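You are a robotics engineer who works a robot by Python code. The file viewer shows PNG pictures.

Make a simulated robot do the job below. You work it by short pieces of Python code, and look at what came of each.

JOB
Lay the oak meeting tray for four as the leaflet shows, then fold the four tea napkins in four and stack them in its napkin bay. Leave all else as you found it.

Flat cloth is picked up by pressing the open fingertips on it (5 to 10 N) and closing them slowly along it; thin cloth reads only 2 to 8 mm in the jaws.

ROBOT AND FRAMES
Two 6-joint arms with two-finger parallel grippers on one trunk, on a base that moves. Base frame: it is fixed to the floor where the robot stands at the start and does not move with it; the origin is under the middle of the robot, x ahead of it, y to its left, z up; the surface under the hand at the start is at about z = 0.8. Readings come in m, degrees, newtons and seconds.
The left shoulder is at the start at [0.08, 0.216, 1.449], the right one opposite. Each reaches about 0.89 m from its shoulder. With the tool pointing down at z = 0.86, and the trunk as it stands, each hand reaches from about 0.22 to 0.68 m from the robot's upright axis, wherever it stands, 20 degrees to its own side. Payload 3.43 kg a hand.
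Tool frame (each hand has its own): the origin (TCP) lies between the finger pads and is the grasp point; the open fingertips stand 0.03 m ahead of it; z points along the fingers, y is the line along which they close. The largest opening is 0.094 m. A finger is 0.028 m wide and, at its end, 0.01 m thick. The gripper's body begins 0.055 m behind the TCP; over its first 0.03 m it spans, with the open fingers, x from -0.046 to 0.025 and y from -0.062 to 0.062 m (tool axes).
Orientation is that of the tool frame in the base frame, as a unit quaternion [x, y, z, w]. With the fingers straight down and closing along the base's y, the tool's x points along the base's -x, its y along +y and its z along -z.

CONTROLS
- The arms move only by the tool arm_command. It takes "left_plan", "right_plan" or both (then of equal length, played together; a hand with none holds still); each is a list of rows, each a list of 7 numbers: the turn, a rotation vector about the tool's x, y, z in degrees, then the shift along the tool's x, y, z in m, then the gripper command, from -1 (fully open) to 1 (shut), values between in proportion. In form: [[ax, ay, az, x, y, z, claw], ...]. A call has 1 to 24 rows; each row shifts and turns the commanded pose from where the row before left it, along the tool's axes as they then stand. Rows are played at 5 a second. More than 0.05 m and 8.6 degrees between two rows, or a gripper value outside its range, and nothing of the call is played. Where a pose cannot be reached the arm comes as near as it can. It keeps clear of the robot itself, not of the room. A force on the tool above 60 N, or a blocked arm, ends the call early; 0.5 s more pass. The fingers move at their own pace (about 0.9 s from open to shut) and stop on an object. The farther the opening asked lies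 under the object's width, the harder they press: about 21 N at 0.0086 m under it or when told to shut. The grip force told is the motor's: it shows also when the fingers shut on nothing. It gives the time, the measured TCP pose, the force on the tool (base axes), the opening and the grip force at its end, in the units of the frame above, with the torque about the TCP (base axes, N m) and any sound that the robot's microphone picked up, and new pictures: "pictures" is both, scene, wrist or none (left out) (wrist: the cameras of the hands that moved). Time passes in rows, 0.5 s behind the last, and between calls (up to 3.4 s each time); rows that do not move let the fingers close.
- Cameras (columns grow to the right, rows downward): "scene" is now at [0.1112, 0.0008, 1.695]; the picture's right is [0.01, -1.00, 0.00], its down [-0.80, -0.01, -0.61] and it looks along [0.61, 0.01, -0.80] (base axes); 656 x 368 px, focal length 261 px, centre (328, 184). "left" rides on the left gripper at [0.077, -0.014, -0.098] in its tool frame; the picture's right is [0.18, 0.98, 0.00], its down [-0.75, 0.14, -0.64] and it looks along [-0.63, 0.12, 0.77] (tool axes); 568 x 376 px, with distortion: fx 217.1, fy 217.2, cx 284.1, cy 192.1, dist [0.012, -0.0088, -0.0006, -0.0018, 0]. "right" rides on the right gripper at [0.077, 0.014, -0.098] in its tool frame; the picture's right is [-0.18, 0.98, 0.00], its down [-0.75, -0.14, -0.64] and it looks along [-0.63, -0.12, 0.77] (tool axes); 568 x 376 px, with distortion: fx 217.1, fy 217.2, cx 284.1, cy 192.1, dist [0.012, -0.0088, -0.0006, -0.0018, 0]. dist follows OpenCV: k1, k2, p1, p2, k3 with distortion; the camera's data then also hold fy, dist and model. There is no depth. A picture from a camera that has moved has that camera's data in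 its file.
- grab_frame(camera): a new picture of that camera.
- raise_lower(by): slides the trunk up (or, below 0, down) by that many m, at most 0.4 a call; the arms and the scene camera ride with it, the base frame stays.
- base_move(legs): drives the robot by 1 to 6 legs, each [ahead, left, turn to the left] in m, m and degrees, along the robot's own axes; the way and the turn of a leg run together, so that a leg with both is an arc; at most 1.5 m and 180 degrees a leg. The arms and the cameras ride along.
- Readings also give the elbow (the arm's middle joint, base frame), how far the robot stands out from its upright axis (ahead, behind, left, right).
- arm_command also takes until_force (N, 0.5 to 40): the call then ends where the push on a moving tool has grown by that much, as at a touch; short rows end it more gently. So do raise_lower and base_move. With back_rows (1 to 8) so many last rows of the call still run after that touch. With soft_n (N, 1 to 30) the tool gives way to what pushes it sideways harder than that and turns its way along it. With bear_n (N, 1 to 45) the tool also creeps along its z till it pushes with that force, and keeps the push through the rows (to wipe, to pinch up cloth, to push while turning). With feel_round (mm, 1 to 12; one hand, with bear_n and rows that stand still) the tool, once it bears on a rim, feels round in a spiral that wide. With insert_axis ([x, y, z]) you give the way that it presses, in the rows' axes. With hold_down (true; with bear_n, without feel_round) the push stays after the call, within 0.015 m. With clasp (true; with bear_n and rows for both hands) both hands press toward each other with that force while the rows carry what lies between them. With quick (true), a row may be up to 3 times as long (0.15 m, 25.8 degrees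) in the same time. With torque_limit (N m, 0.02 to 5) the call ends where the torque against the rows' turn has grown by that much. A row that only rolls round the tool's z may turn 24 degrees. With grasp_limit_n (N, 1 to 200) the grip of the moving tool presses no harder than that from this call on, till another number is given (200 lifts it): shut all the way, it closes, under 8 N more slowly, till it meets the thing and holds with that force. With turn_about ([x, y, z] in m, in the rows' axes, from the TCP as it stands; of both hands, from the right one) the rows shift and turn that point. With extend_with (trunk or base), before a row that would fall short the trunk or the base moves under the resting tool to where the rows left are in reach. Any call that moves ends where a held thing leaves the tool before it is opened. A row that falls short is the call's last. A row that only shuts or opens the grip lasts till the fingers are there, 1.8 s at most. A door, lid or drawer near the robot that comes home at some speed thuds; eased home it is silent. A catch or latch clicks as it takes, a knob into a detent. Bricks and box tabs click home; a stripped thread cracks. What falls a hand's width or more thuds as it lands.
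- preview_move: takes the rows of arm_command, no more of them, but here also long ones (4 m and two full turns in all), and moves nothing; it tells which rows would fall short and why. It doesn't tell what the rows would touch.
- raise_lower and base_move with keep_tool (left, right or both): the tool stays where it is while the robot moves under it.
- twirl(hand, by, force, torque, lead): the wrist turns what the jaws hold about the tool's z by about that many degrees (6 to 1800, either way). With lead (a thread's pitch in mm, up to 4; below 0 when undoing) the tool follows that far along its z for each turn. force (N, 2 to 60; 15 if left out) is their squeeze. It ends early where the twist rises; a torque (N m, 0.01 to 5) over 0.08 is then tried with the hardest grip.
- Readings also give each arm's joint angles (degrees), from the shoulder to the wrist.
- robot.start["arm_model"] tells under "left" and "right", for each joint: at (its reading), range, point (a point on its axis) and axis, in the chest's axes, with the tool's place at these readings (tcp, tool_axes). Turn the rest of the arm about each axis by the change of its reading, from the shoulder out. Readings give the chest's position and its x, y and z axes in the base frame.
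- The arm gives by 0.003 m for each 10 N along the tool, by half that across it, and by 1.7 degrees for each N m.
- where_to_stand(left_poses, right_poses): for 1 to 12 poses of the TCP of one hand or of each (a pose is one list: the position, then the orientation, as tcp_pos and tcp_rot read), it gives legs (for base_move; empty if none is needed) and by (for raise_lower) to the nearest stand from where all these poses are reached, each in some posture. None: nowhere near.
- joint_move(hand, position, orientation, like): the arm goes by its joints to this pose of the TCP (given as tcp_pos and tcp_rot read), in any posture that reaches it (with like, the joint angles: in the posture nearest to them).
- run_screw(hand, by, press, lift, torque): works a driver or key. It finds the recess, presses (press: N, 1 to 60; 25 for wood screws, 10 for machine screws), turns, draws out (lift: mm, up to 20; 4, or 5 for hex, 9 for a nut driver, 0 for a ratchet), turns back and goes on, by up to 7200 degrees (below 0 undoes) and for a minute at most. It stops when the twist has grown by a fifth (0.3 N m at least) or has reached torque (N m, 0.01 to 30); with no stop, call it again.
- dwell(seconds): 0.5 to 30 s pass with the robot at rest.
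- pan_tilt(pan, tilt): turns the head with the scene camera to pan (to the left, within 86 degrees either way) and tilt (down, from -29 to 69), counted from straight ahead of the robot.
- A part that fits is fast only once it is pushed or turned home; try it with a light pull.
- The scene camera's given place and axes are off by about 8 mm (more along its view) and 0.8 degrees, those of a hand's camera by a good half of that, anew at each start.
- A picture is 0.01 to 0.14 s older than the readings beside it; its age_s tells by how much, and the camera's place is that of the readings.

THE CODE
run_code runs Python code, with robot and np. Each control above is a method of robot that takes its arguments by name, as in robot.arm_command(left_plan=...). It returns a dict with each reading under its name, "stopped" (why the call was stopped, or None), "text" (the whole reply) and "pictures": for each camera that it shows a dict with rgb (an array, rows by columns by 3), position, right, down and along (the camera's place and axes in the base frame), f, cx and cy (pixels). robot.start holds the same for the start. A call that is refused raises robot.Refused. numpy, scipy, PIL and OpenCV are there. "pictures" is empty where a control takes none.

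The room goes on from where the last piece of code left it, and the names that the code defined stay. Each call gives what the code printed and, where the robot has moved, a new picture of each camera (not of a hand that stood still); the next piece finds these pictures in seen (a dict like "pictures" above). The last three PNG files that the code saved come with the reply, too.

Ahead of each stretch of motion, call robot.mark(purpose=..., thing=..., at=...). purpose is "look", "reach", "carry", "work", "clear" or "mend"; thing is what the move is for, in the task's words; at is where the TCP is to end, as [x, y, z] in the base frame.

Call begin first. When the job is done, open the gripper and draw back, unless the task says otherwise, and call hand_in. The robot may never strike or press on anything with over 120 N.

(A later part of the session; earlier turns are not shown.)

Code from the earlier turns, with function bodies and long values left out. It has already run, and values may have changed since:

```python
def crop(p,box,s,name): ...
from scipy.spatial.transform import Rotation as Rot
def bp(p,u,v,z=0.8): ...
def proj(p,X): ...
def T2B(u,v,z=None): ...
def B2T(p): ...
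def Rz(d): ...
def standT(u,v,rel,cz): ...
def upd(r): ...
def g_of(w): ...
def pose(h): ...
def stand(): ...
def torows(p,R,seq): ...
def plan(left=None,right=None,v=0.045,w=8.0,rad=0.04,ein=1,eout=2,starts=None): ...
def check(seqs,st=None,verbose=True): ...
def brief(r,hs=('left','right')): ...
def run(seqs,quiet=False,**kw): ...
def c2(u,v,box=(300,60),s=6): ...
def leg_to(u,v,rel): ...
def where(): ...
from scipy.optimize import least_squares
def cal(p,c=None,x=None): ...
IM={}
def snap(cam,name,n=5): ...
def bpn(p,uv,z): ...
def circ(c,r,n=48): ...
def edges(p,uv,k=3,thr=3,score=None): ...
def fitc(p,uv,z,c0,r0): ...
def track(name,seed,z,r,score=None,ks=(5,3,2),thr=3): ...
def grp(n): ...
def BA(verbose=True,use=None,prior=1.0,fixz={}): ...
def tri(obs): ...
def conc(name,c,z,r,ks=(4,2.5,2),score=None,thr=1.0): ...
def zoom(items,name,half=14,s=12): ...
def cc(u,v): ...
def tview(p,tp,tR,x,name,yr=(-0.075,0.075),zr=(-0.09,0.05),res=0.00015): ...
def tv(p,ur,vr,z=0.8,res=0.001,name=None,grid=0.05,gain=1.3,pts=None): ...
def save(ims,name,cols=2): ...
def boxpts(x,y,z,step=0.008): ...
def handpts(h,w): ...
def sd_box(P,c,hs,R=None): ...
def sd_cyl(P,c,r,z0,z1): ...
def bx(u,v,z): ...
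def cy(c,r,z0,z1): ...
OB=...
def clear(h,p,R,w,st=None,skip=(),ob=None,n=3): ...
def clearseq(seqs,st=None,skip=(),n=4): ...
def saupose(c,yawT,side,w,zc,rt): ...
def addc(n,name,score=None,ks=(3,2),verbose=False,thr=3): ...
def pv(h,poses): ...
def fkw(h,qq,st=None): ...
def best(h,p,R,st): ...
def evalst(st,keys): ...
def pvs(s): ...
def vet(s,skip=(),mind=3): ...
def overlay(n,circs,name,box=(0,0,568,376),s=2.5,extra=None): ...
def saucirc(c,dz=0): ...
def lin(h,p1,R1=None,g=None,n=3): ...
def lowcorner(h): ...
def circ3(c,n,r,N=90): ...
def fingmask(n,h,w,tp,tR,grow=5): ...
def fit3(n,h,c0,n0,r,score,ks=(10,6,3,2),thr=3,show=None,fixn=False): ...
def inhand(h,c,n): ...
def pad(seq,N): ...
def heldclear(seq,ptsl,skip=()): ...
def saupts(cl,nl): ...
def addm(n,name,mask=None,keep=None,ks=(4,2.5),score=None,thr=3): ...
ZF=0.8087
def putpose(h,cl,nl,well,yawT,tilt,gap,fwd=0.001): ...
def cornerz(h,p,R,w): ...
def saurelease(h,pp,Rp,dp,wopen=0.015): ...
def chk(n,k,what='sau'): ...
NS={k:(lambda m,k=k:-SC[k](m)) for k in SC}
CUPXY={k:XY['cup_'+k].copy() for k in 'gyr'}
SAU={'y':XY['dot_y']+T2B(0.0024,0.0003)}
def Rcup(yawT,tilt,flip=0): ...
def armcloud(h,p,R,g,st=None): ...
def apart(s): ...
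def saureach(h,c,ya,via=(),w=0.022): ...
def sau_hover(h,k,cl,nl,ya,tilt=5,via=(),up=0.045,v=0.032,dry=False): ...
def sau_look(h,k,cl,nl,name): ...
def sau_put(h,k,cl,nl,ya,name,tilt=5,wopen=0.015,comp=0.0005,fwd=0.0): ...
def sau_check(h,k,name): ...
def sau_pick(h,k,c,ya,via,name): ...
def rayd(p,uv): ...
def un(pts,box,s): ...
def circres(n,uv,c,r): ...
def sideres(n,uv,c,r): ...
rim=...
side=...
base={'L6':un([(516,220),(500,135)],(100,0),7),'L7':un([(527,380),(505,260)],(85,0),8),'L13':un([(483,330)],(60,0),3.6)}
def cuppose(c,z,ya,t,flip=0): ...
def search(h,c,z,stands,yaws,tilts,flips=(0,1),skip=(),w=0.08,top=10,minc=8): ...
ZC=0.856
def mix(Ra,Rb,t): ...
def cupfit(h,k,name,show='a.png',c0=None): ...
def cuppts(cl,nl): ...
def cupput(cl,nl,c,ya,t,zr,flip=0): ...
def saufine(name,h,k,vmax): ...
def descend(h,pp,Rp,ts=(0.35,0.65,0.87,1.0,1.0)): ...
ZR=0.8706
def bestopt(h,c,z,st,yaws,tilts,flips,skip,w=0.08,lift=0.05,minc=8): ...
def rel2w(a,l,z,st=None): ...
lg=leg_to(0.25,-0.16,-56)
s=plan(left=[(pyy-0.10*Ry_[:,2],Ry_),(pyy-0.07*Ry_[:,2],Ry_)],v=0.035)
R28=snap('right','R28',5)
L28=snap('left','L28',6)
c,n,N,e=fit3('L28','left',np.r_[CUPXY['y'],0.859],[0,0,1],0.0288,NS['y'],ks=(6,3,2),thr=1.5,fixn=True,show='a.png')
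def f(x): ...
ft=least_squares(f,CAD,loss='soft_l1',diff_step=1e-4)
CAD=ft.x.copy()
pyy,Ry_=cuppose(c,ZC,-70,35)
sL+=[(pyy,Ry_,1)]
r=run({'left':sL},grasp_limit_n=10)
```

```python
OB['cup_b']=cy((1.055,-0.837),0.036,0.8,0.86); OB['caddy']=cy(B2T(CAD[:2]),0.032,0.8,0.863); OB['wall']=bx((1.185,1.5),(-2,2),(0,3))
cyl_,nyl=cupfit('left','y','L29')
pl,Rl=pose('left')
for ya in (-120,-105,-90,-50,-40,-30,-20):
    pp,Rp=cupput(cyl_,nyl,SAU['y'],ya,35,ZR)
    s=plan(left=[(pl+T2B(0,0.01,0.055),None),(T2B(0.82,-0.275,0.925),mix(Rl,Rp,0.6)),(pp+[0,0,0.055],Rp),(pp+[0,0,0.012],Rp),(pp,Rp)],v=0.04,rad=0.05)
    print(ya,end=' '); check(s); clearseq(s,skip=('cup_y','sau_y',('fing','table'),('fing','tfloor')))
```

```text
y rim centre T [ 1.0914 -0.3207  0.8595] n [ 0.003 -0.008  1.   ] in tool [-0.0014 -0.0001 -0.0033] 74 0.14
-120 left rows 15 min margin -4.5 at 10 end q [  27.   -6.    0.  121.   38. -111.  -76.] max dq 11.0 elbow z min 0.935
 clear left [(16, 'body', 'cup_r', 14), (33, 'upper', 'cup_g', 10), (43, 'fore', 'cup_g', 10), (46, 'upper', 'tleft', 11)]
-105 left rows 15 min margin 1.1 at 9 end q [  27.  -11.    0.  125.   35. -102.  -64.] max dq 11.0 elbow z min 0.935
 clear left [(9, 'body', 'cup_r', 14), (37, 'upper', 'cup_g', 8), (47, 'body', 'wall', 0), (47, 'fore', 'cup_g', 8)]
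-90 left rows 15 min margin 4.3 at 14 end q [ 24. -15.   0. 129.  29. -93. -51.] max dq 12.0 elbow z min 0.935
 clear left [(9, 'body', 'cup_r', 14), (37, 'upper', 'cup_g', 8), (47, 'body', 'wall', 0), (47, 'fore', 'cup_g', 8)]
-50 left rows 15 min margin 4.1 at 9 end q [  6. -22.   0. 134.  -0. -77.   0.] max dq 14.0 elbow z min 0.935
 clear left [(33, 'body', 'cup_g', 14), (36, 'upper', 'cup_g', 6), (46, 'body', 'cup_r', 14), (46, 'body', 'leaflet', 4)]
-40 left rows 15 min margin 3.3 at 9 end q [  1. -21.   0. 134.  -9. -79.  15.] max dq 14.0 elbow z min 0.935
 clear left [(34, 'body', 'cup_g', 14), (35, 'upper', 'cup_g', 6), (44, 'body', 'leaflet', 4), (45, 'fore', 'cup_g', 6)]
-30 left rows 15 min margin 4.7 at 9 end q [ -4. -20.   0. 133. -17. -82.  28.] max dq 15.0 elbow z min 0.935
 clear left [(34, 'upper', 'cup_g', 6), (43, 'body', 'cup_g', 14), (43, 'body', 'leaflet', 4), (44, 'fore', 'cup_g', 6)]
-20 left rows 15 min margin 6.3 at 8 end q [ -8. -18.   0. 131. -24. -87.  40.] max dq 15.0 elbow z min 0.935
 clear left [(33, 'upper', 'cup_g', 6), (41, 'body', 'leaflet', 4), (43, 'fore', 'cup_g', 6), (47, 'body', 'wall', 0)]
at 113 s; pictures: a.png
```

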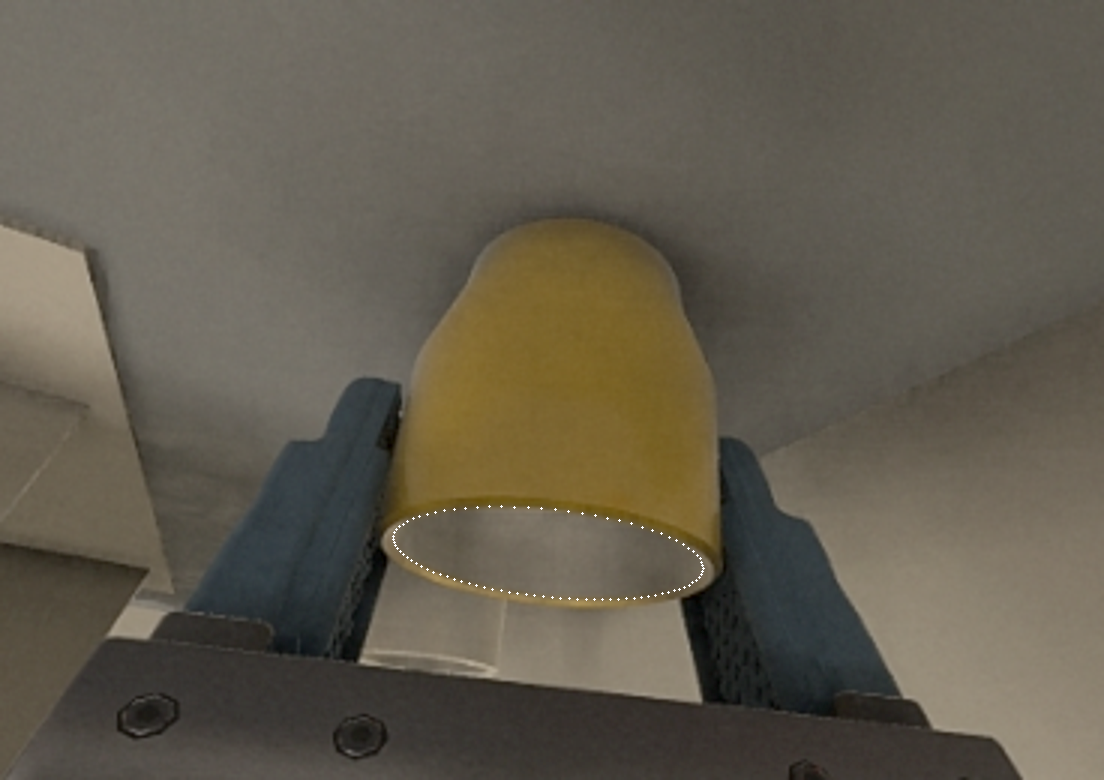

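```python
pp,Rp=cupput(cyl_,nyl,SAU['y'],-35,35,ZR)
s=plan(left=[(pl+T2B(0,0.01,0.05),None),(T2B(0.82,-0.285,0.915),mix(Rl,Rp,0.6)),(pp+[0,0,0.045],Rp),(pp+[0,0,0.012],Rp)],v=0.036,rad=0.045,ein=2,eout=3)
ok=vet(s,skip=('cup_y','sau_y')); heldclear(s['left'],cuppts(cyl_,nyl),skip=('cup_y','table','sau_y','tfloor')); apart(s)
t=robot.preview_move(left_plan=torows(*pose('left'),s['left']))['text']
if ok and 'every row' in t:
    robot.mark(purpose="carry",thing="yellow cup",at=list(pp)); r=run(s)
    cy2,ny2=cupfit('left','y','L30'); cy_=saufine('L30','left','y',120)
```

```text
left rows 17 min margin 4.9 at 10 end q [ -2. -20.   0. 135. -13. -82.  21.] max dq 13.0 elbow z min 0.935
 clear left [(34, 'fing', 'table', 0), (34, 'upper', 'cup_g', 7), (37, 'fing', 'tfloor', 16), (40, 'body', 'leaflet', 5)]
 preview left every row is in reach
 held [(26, 'tfar', 12), (45, 'leaflet', 7), (54, 'sau_r', 12), (54, 'tdiv', 16)]
 hands apart mm 315 at 15
left T [ 0.6825 -0.354   0.8793] F [0.7, -0.8, 0.9] w 0.0651 gf 10.2 q [-1.8, -20.1, 0.0, 135.2, -12.9, -82.6, 21.0]
t 116.8 stopped: None chest z 1.2989 ["left joints allow a turn about the tool's z of: [190.0, -150.0]"]
y rim centre T [ 0.6819 -0.3541  0.8827] n [ 0.011 -0.     1.   ] in tool [-0.0016 -0.0005 -0.003 ] 76 0.23
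y [-1.2  0.2] 0.0583 64 0.0001
at 117 s; pictures: scene, left, a.png
```

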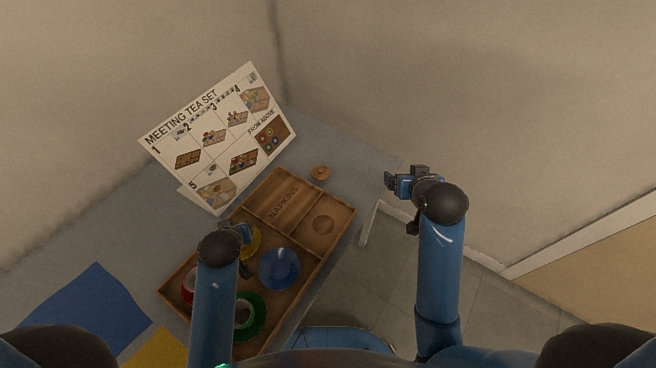

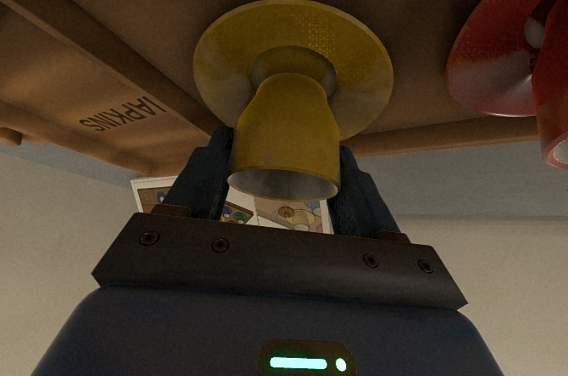

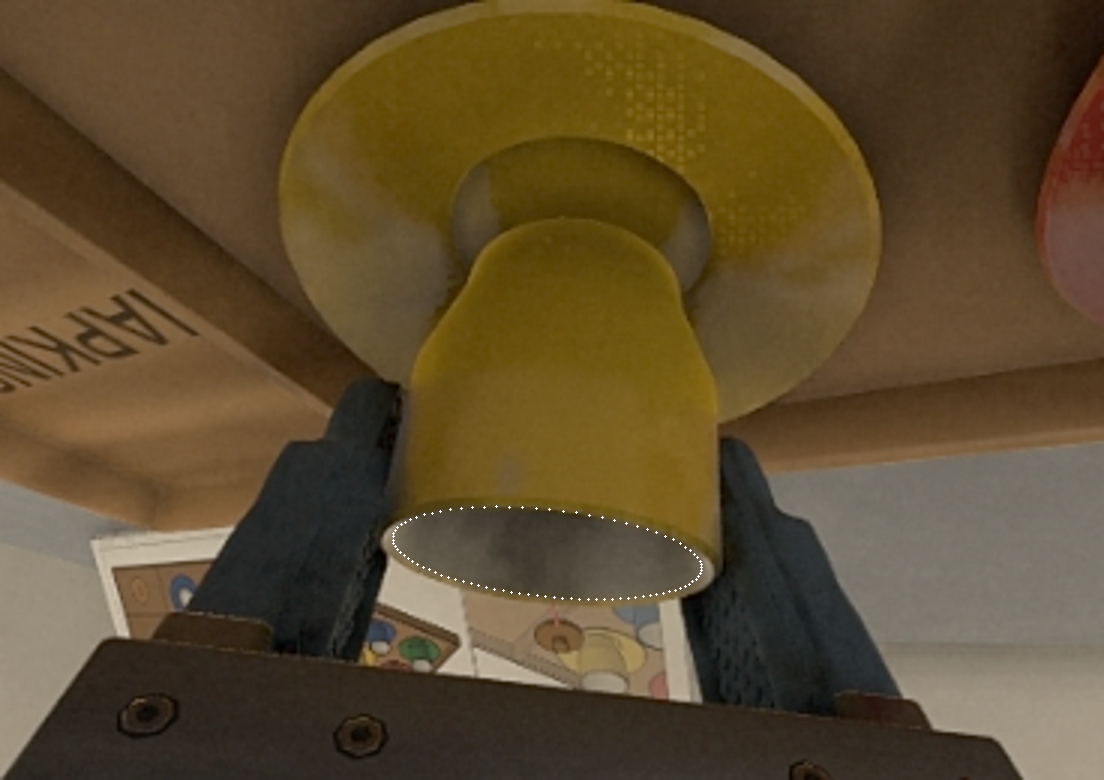

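```python
pp,Rp=cupput(cy2,ny2,cy_,-35,35,ZR)
r=run({'left':descend('left',pp,Rp)})
SAU['y']=cy_; OB['cup_y']=cy(B2T(cy_),0.032,0.81,0.872)
s0=stand()
for cz in (1.18,1.2,1.22,1.24):
  for ya in (-80,-70,-60):
    for t in (45,50,55):
        p,R=cuppose(CAD,0.85,ya,t); st=s0[:3]+(cz,); b=best('left',p,R,st)
        if b[1]>5: print(cz,ya,t,round(b[1]),b[0].round(),clear('left',p,R,0.078,st,skip=('caddy',),n=3))
```

```text
left T [ 0.6815 -0.3544  0.8681] F [-0.5, -1.8, 5.2] w 0.0651 gf 9.8 q [-2.4, -20.6, 0.0, 133.5, -13.8, -80.5, 22.4]
t 118.2 stopped: None chest z 1.299 ["left joints allow a turn about the tool's z of: [190.0, -150.0]"]
1.18 -70 45 13 [ 34.  58.   0.  34.  36. -63. -56.] [(7, 'fing', 'wall'), (18, 'fore', 'leaflet'), (19, 'fing', 'table')]
1.18 -70 50 16 [ 35.  55.   0.  37.  41. -61. -59.] [(6, 'fing', 'wall'), (20, 'fing', 'table'), (24, 'body', 'wall')]
1.18 -70 55 18 [ 36.  53.   0.  39.  46. -59. -62.] [(6, 'fing', 'wall'), (17, 'body', 'table'), (21, 'fing', 'table')]
1.18 -60 45 25 [ 33.  52.   0.  45.  28. -62. -41.] [(5, 'fing', 'wall'), (5, 'fore', 'leaflet'), (19, 'fing', 'table')]
1.18 -60 50 28 [ 33.  50.   0.  48.  32. -59. -44.] [(5, 'fing', 'wall'), (14, 'fore', 'leaflet'), (20, 'fing', 'table')]
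1.18 -60 55 30 [ 34.  47.   0.  50.  37. -55. -47.] [(5, 'fing', 'wall'), (16, 'body', 'lfoot'), (17, 'body', 'table')]
1.2 -70 45 7 [ 34.  60.   0.  27.  38. -59. -59.] [(7, 'fing', 'wall'), (16, 'fore', 'leaflet'), (19, 'fing', 'table')]
1.2 -70 50 11 [ 35.  56.   0.  31.  43. -58. -62.] [(6, 'fing', 'wall'), (20, 'fing', 'table'), (24, 'body', 'wall')]
1.2 -70 55 13 [ 36.  54.   0.  33.  48. -56. -66.] [(6, 'fing', 'wall'), (17, 'body', 'table'), (21, 'fing', 'table')]
1.2 -60 45 21 [ 33.  53.   0.  42.  29. -59. -43.] [(4, 'fore', 'leaflet'), (5, 'fing', 'wall'), (19, 'fing', 'table')]
1.2 -60 50 24 [ 33.  50.   0.  45.  34. -56. -46.] [(5, 'fing', 'wall'), (13, 'fore', 'leaflet'), (20, 'fing', 'table')]
1.2 -60 55 26 [ 34.  47.   0.  47.  39. -52. -50.] [(5, 'fing', 'wall'), (16, 'body', 'lfoot'), (17, 'body', 'table')]
1.22 -60 45 16 [ 33.  53.   0.  37.  30. -55. -46.] [(2, 'fore', 'leaflet'), (5, 'fing', 'wall'), (19, 'fing', 'table')]
1.22 -60 50 20 [ 33.  50.   0.  40.  35. -52. -49.] [(5, 'fing', 'wall'), (11, 'fore', 'leaflet'), (20, 'fing', 'table')]
1.22 -60 55 22 [ 34.  48.   0.  42.  41. -49. -53.] [(5, 'fing', 'wall'), (16, 'body', 'lfoot'), (17, 'body', 'table')]
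1.24 -60 45 10 [ 33.  54.   0.  30.  32. -51. -49.] [(0, 'fore', 'leaflet'), (5, 'fing', 'wall'), (19, 'fing', 'table')]
1.24 -60 50 14 [ 33.  51.   0.  34.  38. -49. -53.] [(5, 'fing', 'wall'), (10, 'fore', 'leaflet'), (20, 'fing', 'table')]
1.24 -60 55 16 [ 34.  49.   0.  36.  44. -46. -57.] [(5, 'fing', 'wall'), (16, 'body', 'lfoot'), (17, 'body', 'table')]
at 118 s; pictures: scene, left
```

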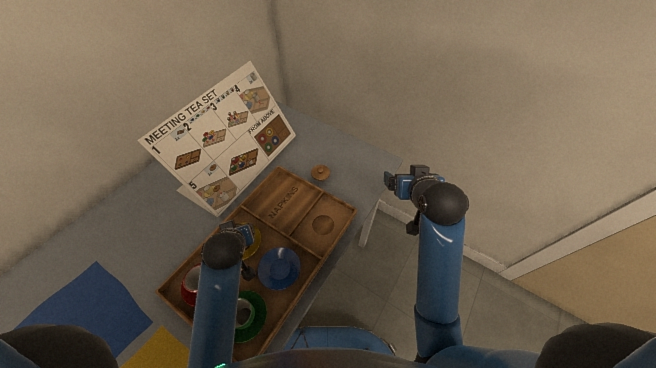

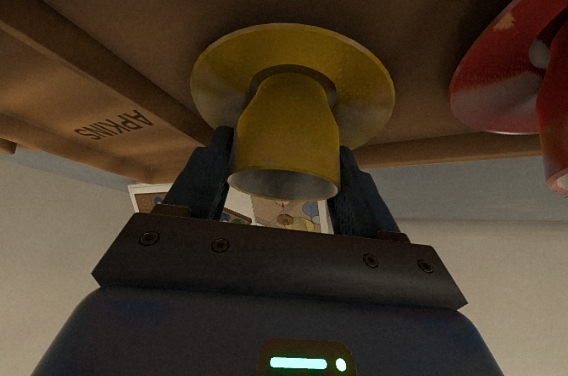

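```python
Rc_=Rcup(-67,52); pc_=np.r_[CAD[:2],0.847]-0.010*Rc_[:,2]; DZ=0.105
pre=pc_-0.085*Rc_[:,2]
pl,Rl=pose('left'); op=[(pl,Rl,g_of(0.084))]
s=plan(left=[(pl-0.055*Rl[:,2]+[0,0,0.02],None),(T2B(0.82,-0.27,0.955),mix(Rl,Rc_,0.5)),(T2B(1.03,-0.28,0.99),Rc_),(pre+[0,0,DZ],Rc_,g_of(0.078))],starts={'left':op[0]},v=0.042,rad=0.05,ein=2)
s={'left':op+s['left']}; ok=vet(s,skip=('cup_y','sau_y',('fing','tfloor')))
for dz in (0,0.05,DZ):
    st=s0[:3]+(s0[3]-dz,); print(round(best('left',pre+[0,0,DZ-dz],Rc_,st)[1]),clear('left',pre+[0,0,DZ-dz],Rc_,0.078,st), clear('right',pose('right')[0]-[0,0,dz],pose('right')[1],0.085,st,n=2))
st=s0[:3]+(s0[3]-DZ,); print(best('left',pc_,Rc_,st)[:2],clear('left',pc_,Rc_,0.078,st,skip=('caddy',),n=4))
print(robot.where_to_stand(left_poses=[list(pc_)+list(Rot.from_matrix(Rc_).as_quat())])['text'])
```

```text
left rows 17 min margin -1.4 at 5 end q [ 40.  42.   0.  69.  39. -76. -48.] max dq 15.0 elbow z min 0.935
 clear left [(29, 'fing', 'tdiv', 0), (33, 'fing', 'tfar', 0), (35, 'fing', 'table', 0), (35, 'fing', 'wall', 16)]
 preview left every row is in reach
39 [(35, 'fing', 'wall'), (51, 'body', 'leaflet'), (55, 'body', 'wall')] [(155, 'fing', 'tnear'), (155, 'fing', 'tright')]
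39 [(35, 'fing', 'wall'), (51, 'body', 'leaflet'), (54, 'wrist', 'leaflet')] [(109, 'fing', 'tnear'), (109, 'fing', 'tright')]
39 [(24, 'upper', 'cup_r'), (34, 'fore', 'cup_r'), (35, 'fing', 'wall')] [(66, 'fing', 'tnear'), (66, 'fing', 'tright')]
(array([ 35.34384257,  50.81585468,   0.        ,  43.20780896,
        40.89998196, -59.70926027, -55.9787102 ]), np.float64(22.735227803056638)) [(9, 'fing', 'wall'), (24, 'fing', 'table'), (27, 'body', 'table'), (29, 'body', 'lfoot')]
legs: [[0.0, 0.0, -15.0]]
by: -0.3
at 118 s; pictures: scene
```

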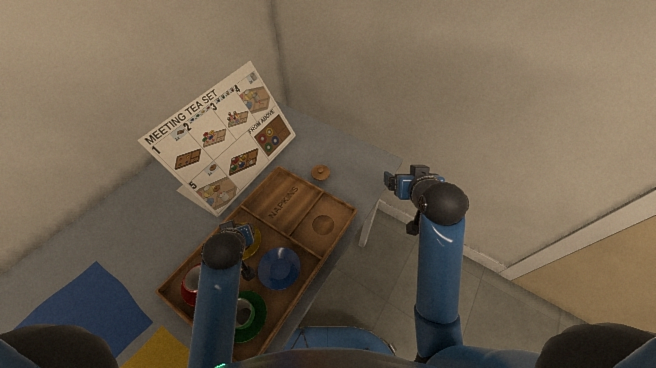

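```python
DZ=0.088; pre=pc_-0.075*Rc_[:,2]
s=plan(left=[(pl-0.04*Rl[:,2]+[0,0,0.022],None),(T2B(0.83,-0.285,0.935),mix(Rl,Rc_,0.4)),(T2B(1.03,-0.28,0.975),Rc_),(pre+[0,0,DZ],Rc_,g_of(0.078))],starts={'left':op[0]},v=0.042,rad=0.04,ein=2)
s={'left':op+s['left']}; ok=vet(s,skip=('sau_y',('fing','tfloor')))
st=s0[:3]+(s0[3]-DZ,); print(best('left',pc_,Rc_,st)[1],clear('left',pc_,Rc_,0.078,st,skip=('caddy',),n=5),clear('left',pre,Rc_,0.078,st))
if ok:
    robot.mark(purpose="reach",thing="tea caddy",at=list(pc_))
    r=run(s)
    if not r['stopped']:
        r=upd(robot.raise_lower(by=-DZ)); brief(r)
        L31=snap('left','L31',5)
        overlay('L31',[circ(CAD[:3],CAD[3],60),circ(np.r_[CAD[:2],0.8],CAD[3],60)],'a.png',(130,20,430,240),4.5)
```

```text
left rows 17 min margin 1.1 at 5 end q [ 40.  42.   0.  65.  39. -72. -50.] max dq 12.0 elbow z min 0.935
 clear left [(9, 'fing', 'cup_y', 2), (29, 'fing', 'tdiv', 0), (30, 'fing', 'leaflet', 8), (32, 'fing', 'wall', 16)]
 preview left every row is in reach
18.861750415177923 [(9, 'fing', 'wall'), (24, 'fing', 'table'), (27, 'body', 'table'), (29, 'body', 'lfoot'), (29, 'body', 'wall')] [(32, 'fing', 'caddy'), (32, 'fing', 'wall'), (39, 'upper', 'cup_r')]
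left T [ 1.0957 -0.4256  0.9863] F [-1.7, -0.8, -1.6] w 0.0792 gf 0.0 q [39.3, 42.1, 0.0, 65.0, 39.5, -72.3, -50.4]
t 123.3 stopped: None chest z 1.2989 ["left joints allow a turn about the tool's z of: [120.0, -220.0]"]
left T [ 1.095  -0.4253  0.8989] F [1.8, -2.7, -1.5] w 0.0792 gf 0.1 q [39.3, 41.9, 0.0, 65.3, 39.4, -72.4, -50.2]
right T [ 0.3542 -0.676   0.9202] F [0.2, -0.8, -0.6] w 0.0855 gf 0.1 q [-3.3, -3.0, 0.0, 140.9, -2.4, -90.2, 2.0]
t 124.9 stopped: None chest z 1.2109 []
at 125 s; pictures: scene, right, left, a.png
```

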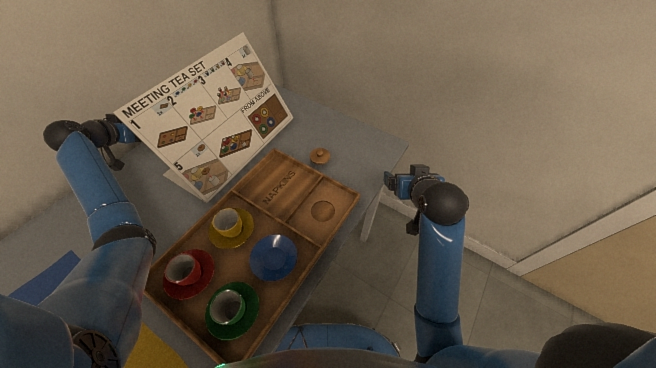

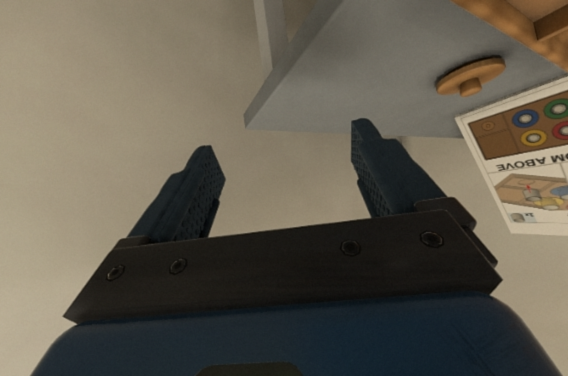

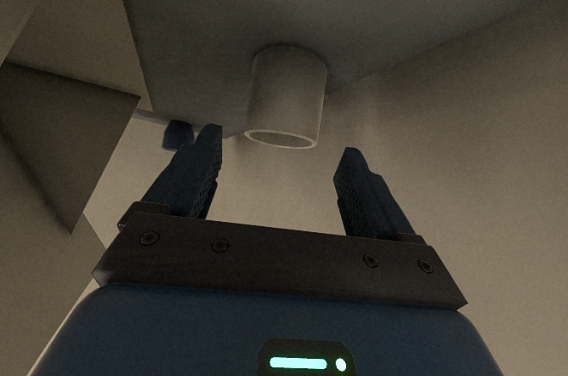

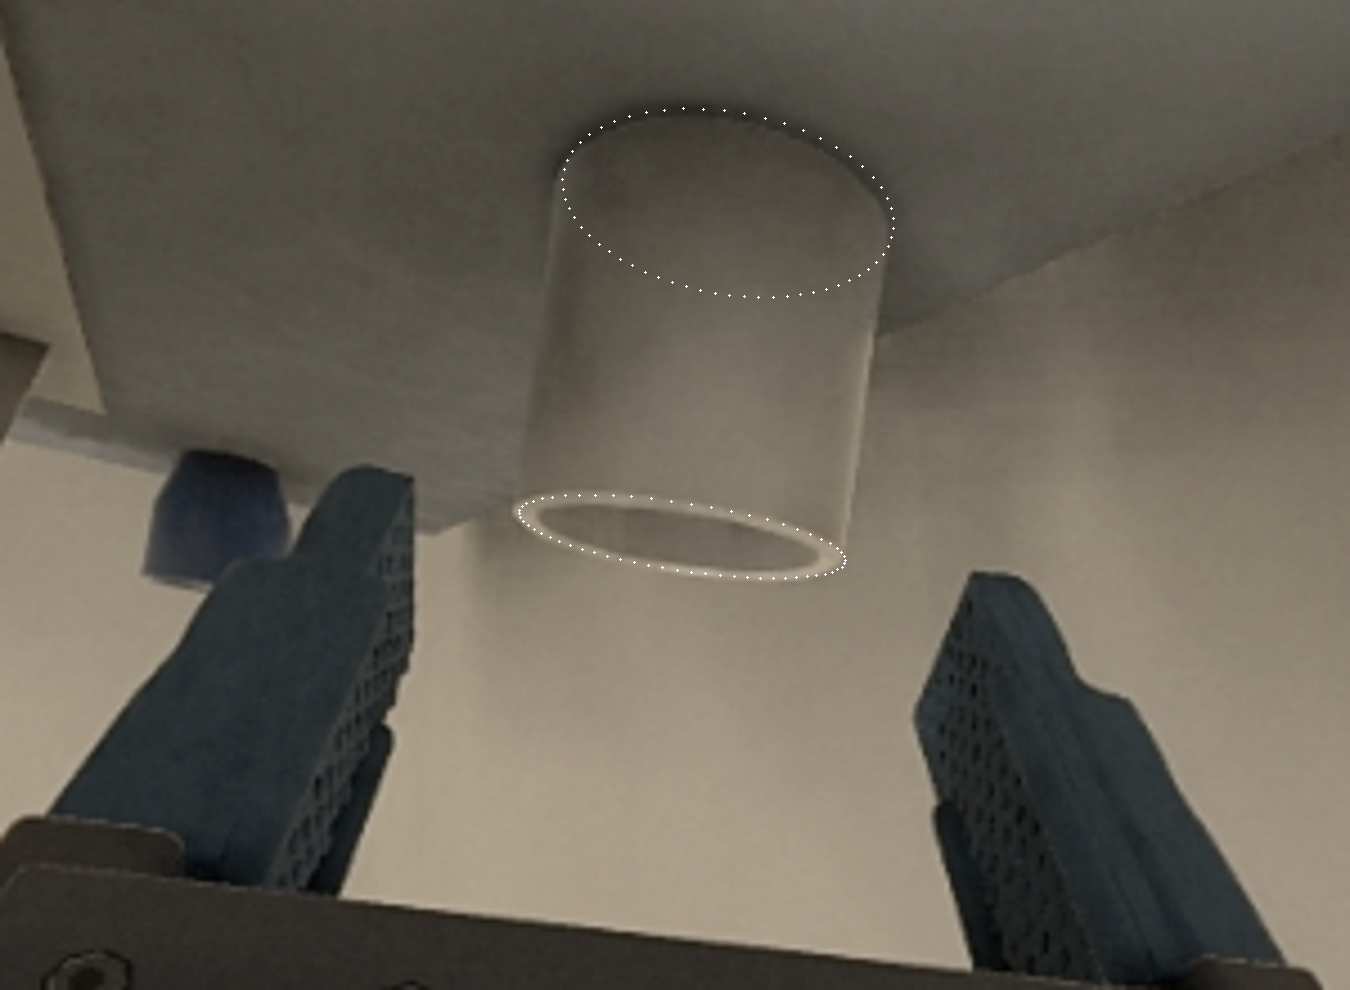

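```python
def f(x):
    c=np.r_[x,0.859]
    return np.concatenate([circres('R28',un([(531,497)],(400,60),8),c,0.0315),circres('L31',un([(143,572),(200,590)],(130,20),4.5),c,0.0315),circres('L31',un([(225,450),(183,455),(274,468)],(130,20),4.5),np.r_[x,0.8],0.0215)*0.6])
ft=least_squares(f,T2B(1.055,-0.837),diff_step=1e-4); print(B2T(ft.x),ft.fun.round(1)); CUPXY['b']=ft.x; OB['cup_b']=cy(B2T(ft.x),0.032,0.8,0.86)
WH=lambda m:m.mean(-1)
c,n,N,e=fit3('L31','left',CAD[:3],[0,0,1],0.032,WH,ks=(2,1.5),thr=1.0,fixn=True); print(B2T(c),B2T(CAD[:3]),N,e)
sL=plan(left=[(pc_,Rc_)],v=0.018)['left']; sL+=[(pc_,Rc_,1)]
r=run({'left':sL},grasp_limit_n=12)
L32=snap('left','L32',4)
```

```text
[ 1.06069064 -0.83895967] [0.1 0.  0.1 0.3 0.1 0.1]
[ 1.12197429 -0.48843605  0.86187276] [ 1.12158021 -0.48576309  0.86212939] 120 0.42
left T [ 1.1182 -0.4783  0.8527] F [-0.3, -0.6, 0.3] w 0.0668 gf 10.5 q [35.3, 51.5, 0.0, 39.0, 42.3, -57.5, -58.7]
t 127.7 stopped: None chest z 1.2108 ["left joints allow a turn about the tool's z of: [110.0, -230.0]"]
at 128 s; pictures: scene, left
```

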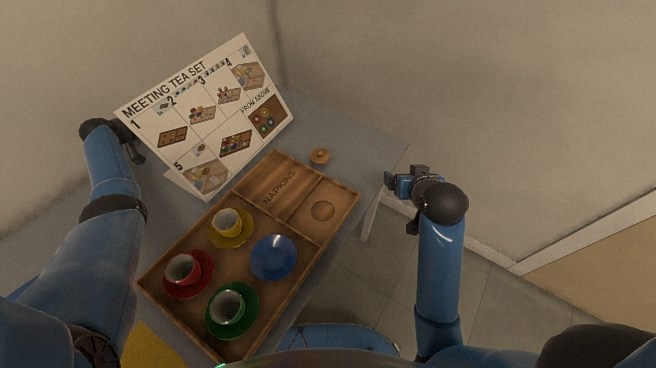

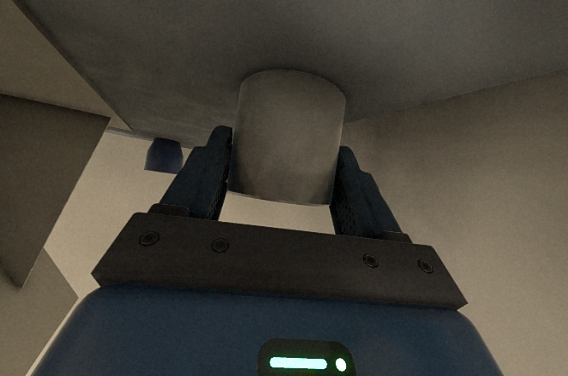

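```python
S32=snap('scene','S32',4); crop(S32,(340,170,600,330),5,'a.png')
print([B2T(bp(cal(S32),u,v,0)).round(3) for u,v in ((385,208),(440,238),(510,272),(364,240))])
print([B2T(bp(cal(IM['S6']),u,v,0)).round(3) for u,v in ((440,215),(500,268),(555,313),(408,236))])
def f(x):
    c=np.r_[x,0.859]
    return np.concatenate([circres('R28',un([(531,497)],(400,60),8),c,0.0315),circres('L31',un([(143,572),(200,590)],(130,20),4.5),c,0.0315)])
stands=[(u,v,rel,1.299) for u in (0.22,0.26) for v in (-0.5,-0.56,-0.62) for rel in (-10,0,10,20,30)]
o=search('right',CUPXY['b'],ZC,stands,(0,15,30,45),(35,42,50),flips=(0,),skip=('cup_b',('fing','table')),w=0.085,minc=15)
for a in o[:22]: print(a)
```

```text
[array([ 0.455, -1.123,  0.   ]), array([ 0.093, -1.12 ,  0.   ]), array([-0.295, -1.14 ,  0.   ]), array([ 0.461, -0.861,  0.   ])]
[array([ 0.425, -1.138,  0.   ]), array([-0.013, -1.138,  0.   ]), array([-0.327, -1.154,  0.   ]), array([ 0.452, -0.86 ,  0.   ])]
(45, (0.22, -0.5, 20, 1.299), 15, 42, 0, 22, (26, 'fore', 'leaflet'), [40, 44, 0, 42, 28, -53, -45])
(45, (0.22, -0.56, 20, 1.299), 15, 42, 0, 31, (26, 'wrist', 'leaflet'), [34, 39, 0, 51, 23, -55, -36])
(45, (0.22, -0.56, 30, 1.299), 15, 42, 0, 39, (26, 'fore', 'leaflet'), [48, 35, 0, 59, 25, -59, -39])
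(45, (0.22, -0.62, 10, 1.299), 15, 42, 0, 21, (26, 'wrist', 'leaflet'), [15, 45, 0, 42, 18, -47, -28])
(45, (0.22, -0.62, 20, 1.299), 15, 42, 0, 36, (26, 'wrist', 'leaflet'), [28, 37, 0, 56, 19, -54, -29])
(45, (0.22, -0.62, 30, 1.299), 15, 42, 0, 44, (26, 'wrist', 'leaflet'), [41, 32, 0, 64, 20, -59, -31])
(45, (0.26, -0.5, 10, 1.299), 15, 42, 0, 29, (26, 'fore', 'leaflet'), [28, 40, 0, 50, 26, -56, -41])
(45, (0.26, -0.5, 20, 1.299), 15, 42, 0, 39, (25, 'fore', 'leaflet'), [41, 35, 0, 59, 27, -61, -42])
(45, (0.26, -0.56, 0, 1.299), 15, 42, 0, 20, (26, 'wrist', 'leaflet'), [10, 45, 0, 40, 22, -48, -34])
(45, (0.26, -0.56, 10, 1.299), 15, 42, 0, 36, (26, 'wrist', 'leaflet'), [22, 36, 0, 56, 21, -56, -33])
(45, (0.26, -0.56, 20, 1.299), 15, 42, 0, 44, (26, 'fore', 'leaflet'), [35, 31, 0, 66, 23, -61, -35])
(45, (0.26, -0.56, 30, 1.299), 15, 42, 0, 39, (25, 'fore', 'leaflet'), [49, 27, 0, 72, 24, -64, -38])
(45, (0.26, -0.62, 0, 1.299), 15, 42, 0, 24, (26, 'wrist', 'leaflet'), [4, 43, 0, 45, 17, -48, -26])
(45, (0.26, -0.62, 10, 1.299), 15, 42, 0, 39, (26, 'wrist', 'leaflet'), [16, 34, 0, 60, 17, -55, -25])
(45, (0.26, -0.62, 20, 1.299), 15, 42, 0, 44, (26, 'wrist', 'leaflet'), [29, 29, 0, 70, 18, -60, -27])
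(45, (0.26, -0.62, 30, 1.299), 15, 42, 0, 37, (26, 'wrist', 'leaflet'), [42, 24, 0, 76, 20, -64, -30])
(45, (0.22, -0.5, 20, 1.299), 15, 50, 0, 25, (29, 'wrist', 'leaflet'), [41, 40, 0, 45, 37, -48, -51])
(45, (0.22, -0.5, 30, 1.299), 15, 50, 0, 32, (29, 'wrist', 'leaflet'), [54, 37, 0, 52, 38, -53, -53])
(45, (0.22, -0.56, 10, 1.299), 15, 50, 0, 20, (29, 'wrist', 'leaflet'), [22, 43, 0, 41, 32, -42, -43])
(45, (0.22, -0.56, 20, 1.299), 15, 50, 0, 33, (29, 'wrist', 'leaflet'), [35, 36, 0, 54, 31, -48, -42])
(45, (0.22, -0.56, 30, 1.299), 15, 50, 0, 41, (29, 'wrist', 'leaflet'), [49, 32, 0, 61, 32, -53, -44])
(45, (0.22, -0.62, 10, 1.299), 15, 50, 0, 26, (29, 'wrist', 'leaflet'), [16, 40, 0, 46, 25, -41, -33])
at 128 s; pictures: a.png
```

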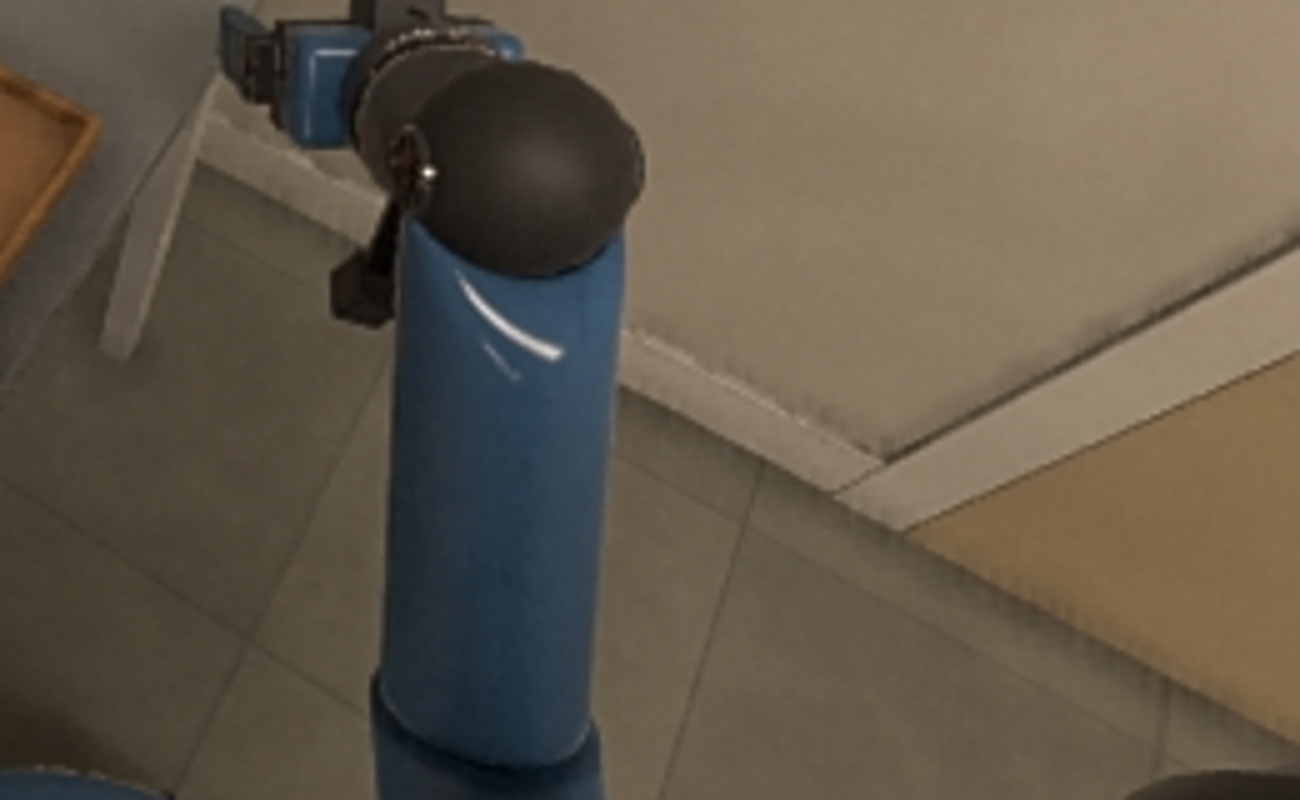

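```python
OB['wallR']=bx((-1,1.5),(-1.5,-1.10),(0,3))
# ring and lid from earlier pictures
def ringfit(n,seed,z=ZF,r=0.034,ks=(5,3,2),thr=1.0,keep=None):
    p=cal(IM[n]); a=np.r_[seed[:2],r]
    for k in ks:
        uv=edges(p,proj(p,circ([a[0],a[1],z],a[2],72)),k,thr)
        if keep is not None: uv=uv[keep(uv)]
        a,e=fitc(p,uv,z,a,a[2])
    print(n,B2T(a)[:2].round(4),a[2].round(4),len(uv),np.median(e).round(4)); return a
for n in ('S4','S5','S32'): a=ringfit(n,T2B(0.516,-0.532),ks=(3,2))
a=ringfit('R0',T2B(0.516,-0.532),keep=lambda uv:uv[:,0]>222)
RING=a[:2]
lidT=(0.635,-0.69)
OBx=dict(OB)
res=[]
for u in (0.16,0.19,0.22,0.25):
  for v in (-0.48,-0.54,-0.6):
    for rel in (0,10,20,30):
        st=standT(u,v,rel,1.299)
        a=bestopt('right',CUPXY['b'],ZC,st,(15,25),(42,50),(0,),('cup_b',('fing','table')),minc=15,lift=0.04)
        if not a: continue
        t=a[0][3]
        b=bestopt('right',SAU['b'],0.868,st,(20,40,60,80,100),(t,),(0,),('sau_b',('fing','tfloor')),lift=0.04)
        c=bestopt('left',RING,0.86,st,(-80,-60,-40,-20,0,20),(52,),(0,),(('fing','tfloor'),),lift=0.04)
        res.append((min([x[0][0] if x else -9 for x in (a,b,c)]),(u,v,rel),a[:1],b[:1],c[:1]))
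res.sort(key=lambda a:-a[0])
for a in res[:10]: print(a)
```

```text
S4 [ 0.515  -0.5335] 0.0337 72 0.0004
S5 [ 0.5154 -0.5339] 0.0336 72 0.0003
S32 [ 0.5155 -0.5333] 0.0338 72 0.0003
R0 [ 0.5161 -0.5353] 0.034 42 0.0002
(16, (0.16, -0.6, 30), [(19, (25, 'wrist', 'leaflet'), 15, 50, 0)], [(24, (35, 'body', 'tnear'), 80, 50, 0)], [(16, (10, 'fing', 'tdiv2'), -40, 52, 0)])
(14, (0.19, -0.6, 30), [(31, (22, 'wrist', 'leaflet'), 15, 42, 0)], [(22, (35, 'fing', 'sau_y'), 80, 42, 0)], [(14, (10, 'fing', 'tdiv2'), -40, 52, 0)])
(11, (0.22, -0.6, 30), [(42, (22, 'wrist', 'leaflet'), 15, 42, 0)], [(20, (35, 'fing', 'sau_y'), 80, 42, 0)], [(11, (10, 'fing', 'tdiv2'), -40, 52, 0)])
(10, (0.19, -0.6, 20), [(24, (25, 'wrist', 'leaflet'), 15, 50, 0)], [(21, (35, 'body', 'tnear'), 80, 50, 0)], [(10, (10, 'fing', 'tdiv2'), -40, 52, 0)])
(7, (0.19, -0.54, 20), [(15, (25, 'wrist', 'leaflet'), 15, 50, 0)], [(20, (35, 'body', 'tnear'), 80, 50, 0)], [(7, (10, 'fing', 'tdiv2'), -40, 52, 0)])
(6, (0.25, -0.6, 30), [(40, (22, 'wrist', 'leaflet'), 15, 42, 0)], [(21, (34, 'fing', 'tnear'), 100, 42, 0)], [(6, (10, 'fing', 'tdiv2'), -40, 52, 0)])
(5, (0.22, -0.6, 20), [(34, (22, 'wrist', 'leaflet'), 15, 42, 0)], [(22, (34, 'fing', 'tnear'), 100, 42, 0)], [(5, (10, 'fing', 'tdiv2'), -40, 52, 0)])
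(4, (0.16, -0.54, 30), [(6, (25, 'wrist', 'leaflet'), 15, 50, 0)], [(17, (35, 'body', 'tnear'), 80, 50, 0)], [(4, (10, 'fing', 'tdiv2'), -40, 52, 0)])
(0, (0.25, -0.6, 20), [(45, (22, 'wrist', 'leaflet'), 15, 42, 0)], [(18, (34, 'fing', 'tnear'), 100, 42, 0)], [(0, (10, 'fing', 'tdiv2'), -40, 52, 0)])
(-9, (0.19, -0.48, 30), [(11, (25, 'wrist', 'leaflet'), 15, 50, 0)], [(14, (17, 'body', 'tdiv2'), 100, 50, 0)], [])
at 128 s; pictures: none, as the robot has not moved
```

```python
TP32=pose('left')
pl,Rl=pose('left')
cadl=Rl.T@(np.r_[T2B(1.1218,-0.487),0.862]-pl); cadn=Rl.T@np.array([0,0,1.])
def cadpts(cl,nl): return np.vstack([circ3(cl-t*nl,nl,0.033,24) for t in (0,0.03,0.062)])
s=plan(left=[(pl+T2B(-0.002,0.002,0.015),None),(pre,None)],v=0.025,rad=0.01,ein=2); vet(s,skip=('caddy',)); heldclear(s['left'],cadpts(cadl,cadn),skip=('caddy',))
robot.mark(purpose="carry",thing="tea caddy",at=list(rel2w(0.47,0.25,0.99)))
r=run(s)
if not r['stopped']:
    r=upd(robot.raise_lower(by=DZ)); brief(r)
    pl,Rl=pose('left'); Rcar=Rcup(-56.5-5,52)
    s=plan(left=[(T2B(1.05,-0.285,0.98),None),(T2B(0.87,-0.285,0.975),Rcar),(rel2w(0.50,0.25,0.975),Rcar)],v=0.04,rad=0.06,ein=2)
    ok=vet(s,skip=('caddy',)); heldclear(s['left'],cadpts(cadl,cadn),skip=('caddy',))
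```

```text
left rows 6 min margin 20.8 at 0 end q [ 40.  42.   0.  65.  39. -73. -50.] max dq 7.0 elbow z min 0.967
 clear left [(30, 'body', 'wall', 0), (30, 'fing', 'table', 0), (31, 'fore', 'leaflet', 0), (34, 'body', 'lfoot', 0)]
 preview left every row is in reach
 held [(6, 'table', 0), (31, 'wall', 0), (62, 'lfoot', 3), (76, 'strut', 5)]
left T [ 1.0956 -0.4234  0.899 ] F [-0.3, -2.8, -4.7] w 0.0666 gf 12.3 q [39.5, 42.1, 0.0, 65.2, 39.2, -73.0, -50.0]
t 129.3 stopped: None chest z 1.2108 ["left joints allow a turn about the tool's z of: [120.0, -220.0]"]
left T [ 1.0959 -0.4239  0.9863] F [-1.1, -1.8, -2.5] w 0.0666 gf 12.4 q [39.4, 42.2, 0.0, 65.1, 39.2, -72.9, -50.1]
right T [ 0.354  -0.6765  1.0066] F [-0.8, -0.7, -2.7] w 0.0855 gf 0.0 q [-3.2, -3.1, 0.0, 140.8, -2.3, -90.1, 1.9]
t 130.9 stopped: None chest z 1.2985 []
left rows 15 min margin 8.8 at 10 end q [ 11.  -7.   0. 135.  13. -77. -13.] max dq 10.0 elbow z min 0.935
 clear left [(38, 'upper', 'cup_g', 8), (40, 'fing', 'leaflet', 9), (47, 'upper', 'tleft', 9), (48, 'fore', 'cup_g', 8)]
 preview left every row is in reach
 held [(16, 'leaflet', 9), (54, 'strut', 11), (57, 'wall', 0), (64, 'cup_y', 12)]
at 131 s; pictures: scene, right, left
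```

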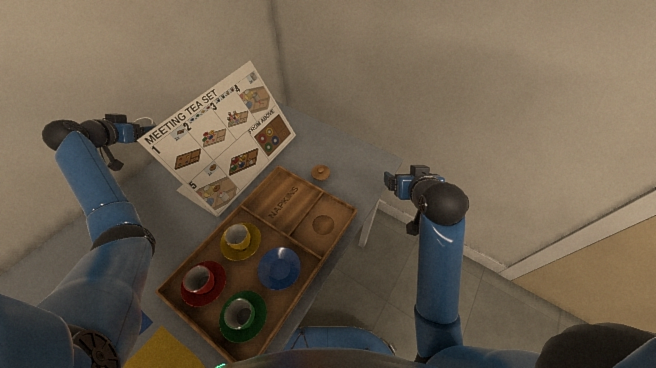

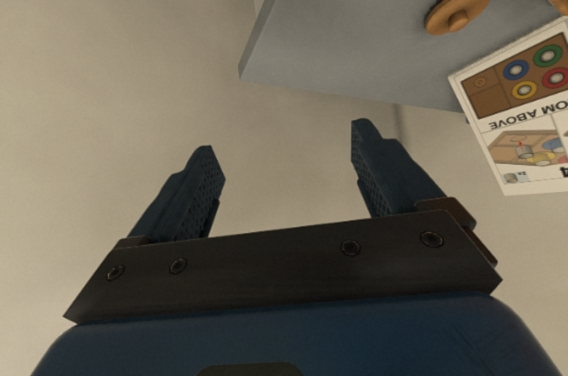

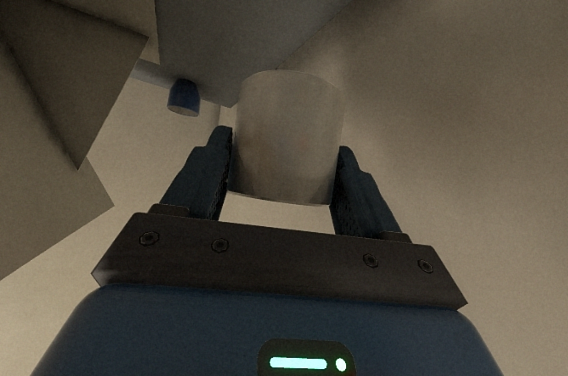

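```python
s=plan(left=[(T2B(1.05,-0.275,0.98),None),(T2B(0.82,-0.28,0.975),Rcar),(rel2w(0.48,0.25,0.975),Rcar)],v=0.04,rad=0.05,ein=2)
ok=vet(s,skip=('caddy',)); heldclear(s['left'],cadpts(cadl,cadn),skip=('caddy',))
def sweep(leg,poses,held=None,n=13,skip=()):
    st0=stand(); worst=[]
    for t in np.linspace(0,1,n):
        th=np.radians(leg[2])*t; V=np.eye(2) if abs(th)<1e-6 else np.array([[np.sin(th),-(1-np.cos(th))],[1-np.cos(th),np.sin(th)]])/th
        xy=np.array(st0[:2])+Rz(st0[2])[:2,:2]@V@np.array(leg[:2])*t; st=(xy[0],xy[1],st0[2]+leg[2]*t,st0[3]); dR=Rz(leg[2]*t)
        for h,(p,R) in poses.items():
            p2=dR@(p-np.r_[st0[:2],0])+np.r_[xy,0]; worst.append((clear(h,p2,dR@R,0.085,st,skip=skip,n=1)[0],h,round(t,2)))
            if held and h in held:
                P=B2T(held[h]@(dR@R).T+p2); worst.append((min((round(f(P).min()*1000),'held',k) for k,f in OB.items() if k not in skip),h,round(t,2)))
        worst.append(((round((0.425-B2T(xy)[0])*1000),'axis','edge'),'',round(t,2)))
    print(sorted(worst)[:5])
del OB['caddy']
lg=leg_to(0.195,-0.585,28); print(lg); sweep(lg,{'left':s['left'][-1][:2],'right':pose('right')},{'left':cadpts(cadl,cadn)})
```

```text
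left rows 16 min margin 3.5 at 12 end q [ 11. -11.   0. 138.  13. -77. -13.] max dq 9.0 elbow z min 0.935
 clear left [(41, 'upper', 'cup_g', 8), (47, 'upper', 'tleft', 9), (48, 'upper', 'tnear', 10), (51, 'fore', 'cup_g', 8)]
 preview left every row is in reach
 held [(47, 'leaflet', 8), (53, 'cup_y', 13), (57, 'wall', 0), (72, 'strut', 12)]
[0.056490936048070574, -0.46613560332726234, 84.5]
[((50, 'held', 'cup_r'), 'left', np.float64(0.42)), ((50, 'held', 'cup_r'), 'left', np.float64(0.5)), ((50, 'held', 'cup_r'), 'left', np.float64(0.58)), ((50, 'held', 'cup_r'), 'left', np.float64(0.67)), ((50, 'held', 'cup_y'), 'left', np.float64(0.08))]
at 131 s; pictures: scene
```

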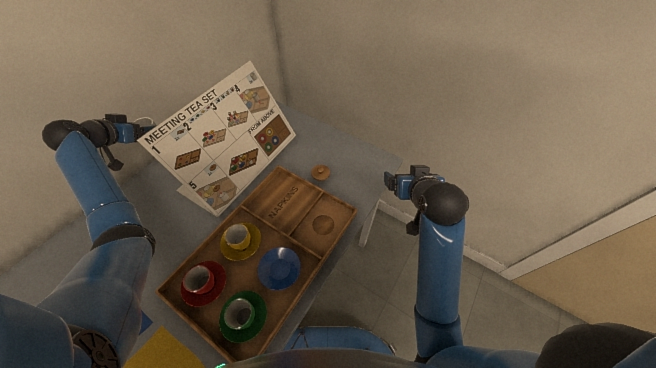

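```python
r=run(s)
if not r['stopped']:
    robot.mark(purpose="reach",thing="blue cup",at=list(np.r_[CUPXY['b'],ZC]))
    r=upd(robot.base_move(legs=[lg])); brief(r); where()
    pb_,Rb_=cuppose(CUPXY['b'],ZC,15,45); pr,Rr=pose('right')
    s=plan(right=[(T2B(0.80,-0.86,0.97),mix(Rr,Rb_,0.7)),(pb_-0.13*Rb_[:,2]+T2B(0,-0.01,-0.01),Rb_),(pb_-0.075*Rb_[:,2],Rb_)],v=0.04,rad=0.07); ok=vet(s)
    print(best('right',pb_,Rb_,stand())[1],clear('right',pb_,Rb_,0.08,skip=('cup_b',)))
```

```text
left T [ 0.7237 -0.4211  0.9754] F [-1.8, -0.6, -1.3] w 0.0666 gf 12.1 q [10.9, -10.2, 0.0, 138.2, 12.7, -77.4, -13.1]
t 134.6 stopped: None chest z 1.2985 ["left joints allow a turn about the tool's z of: [160.0, -180.0]"]
left T [ 0.5054 -0.1321  0.9749] F [0.1, -0.4, -3.8] w 0.0666 gf 12.6 q [11.0, -10.4, 0.0, 138.2, 12.8, -77.2, -13.2]
right T [ 0.7246 -0.5245  1.0076] F [-1.0, 0.4, -0.8] w 0.0855 gf 0.1 q [-3.3, -3.0, 0.0, 141.0, -2.4, -90.2, 1.9]
t 139.0 stopped: None chest z 1.2985 ['cut short: leg 1']
robot T [ 0.197 -0.581] rel 28.4 chest [0.3965, -0.4651, 1.2985] out [0.52, 0.38, 0.37, 0.35]
right rows 16 min margin 4.6 at 1 end q [ 46.  29.   0.  77.  24. -68. -34.] max dq 9.0 elbow z min 0.935
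 clear right [(12, 'fing', 'leaflet', 11), (20, 'body', 'leaflet', 15), (33, 'fing', 'cup_b', 15), (33, 'wrist', 'leaflet', 15)]
 preview right every row is in reach
32.500819095343175 [(25, 'fing', 'table'), (27, 'wrist', 'leaflet'), (29, 'fore', 'leaflet')]
at 139 s; pictures: scene, right, left
```

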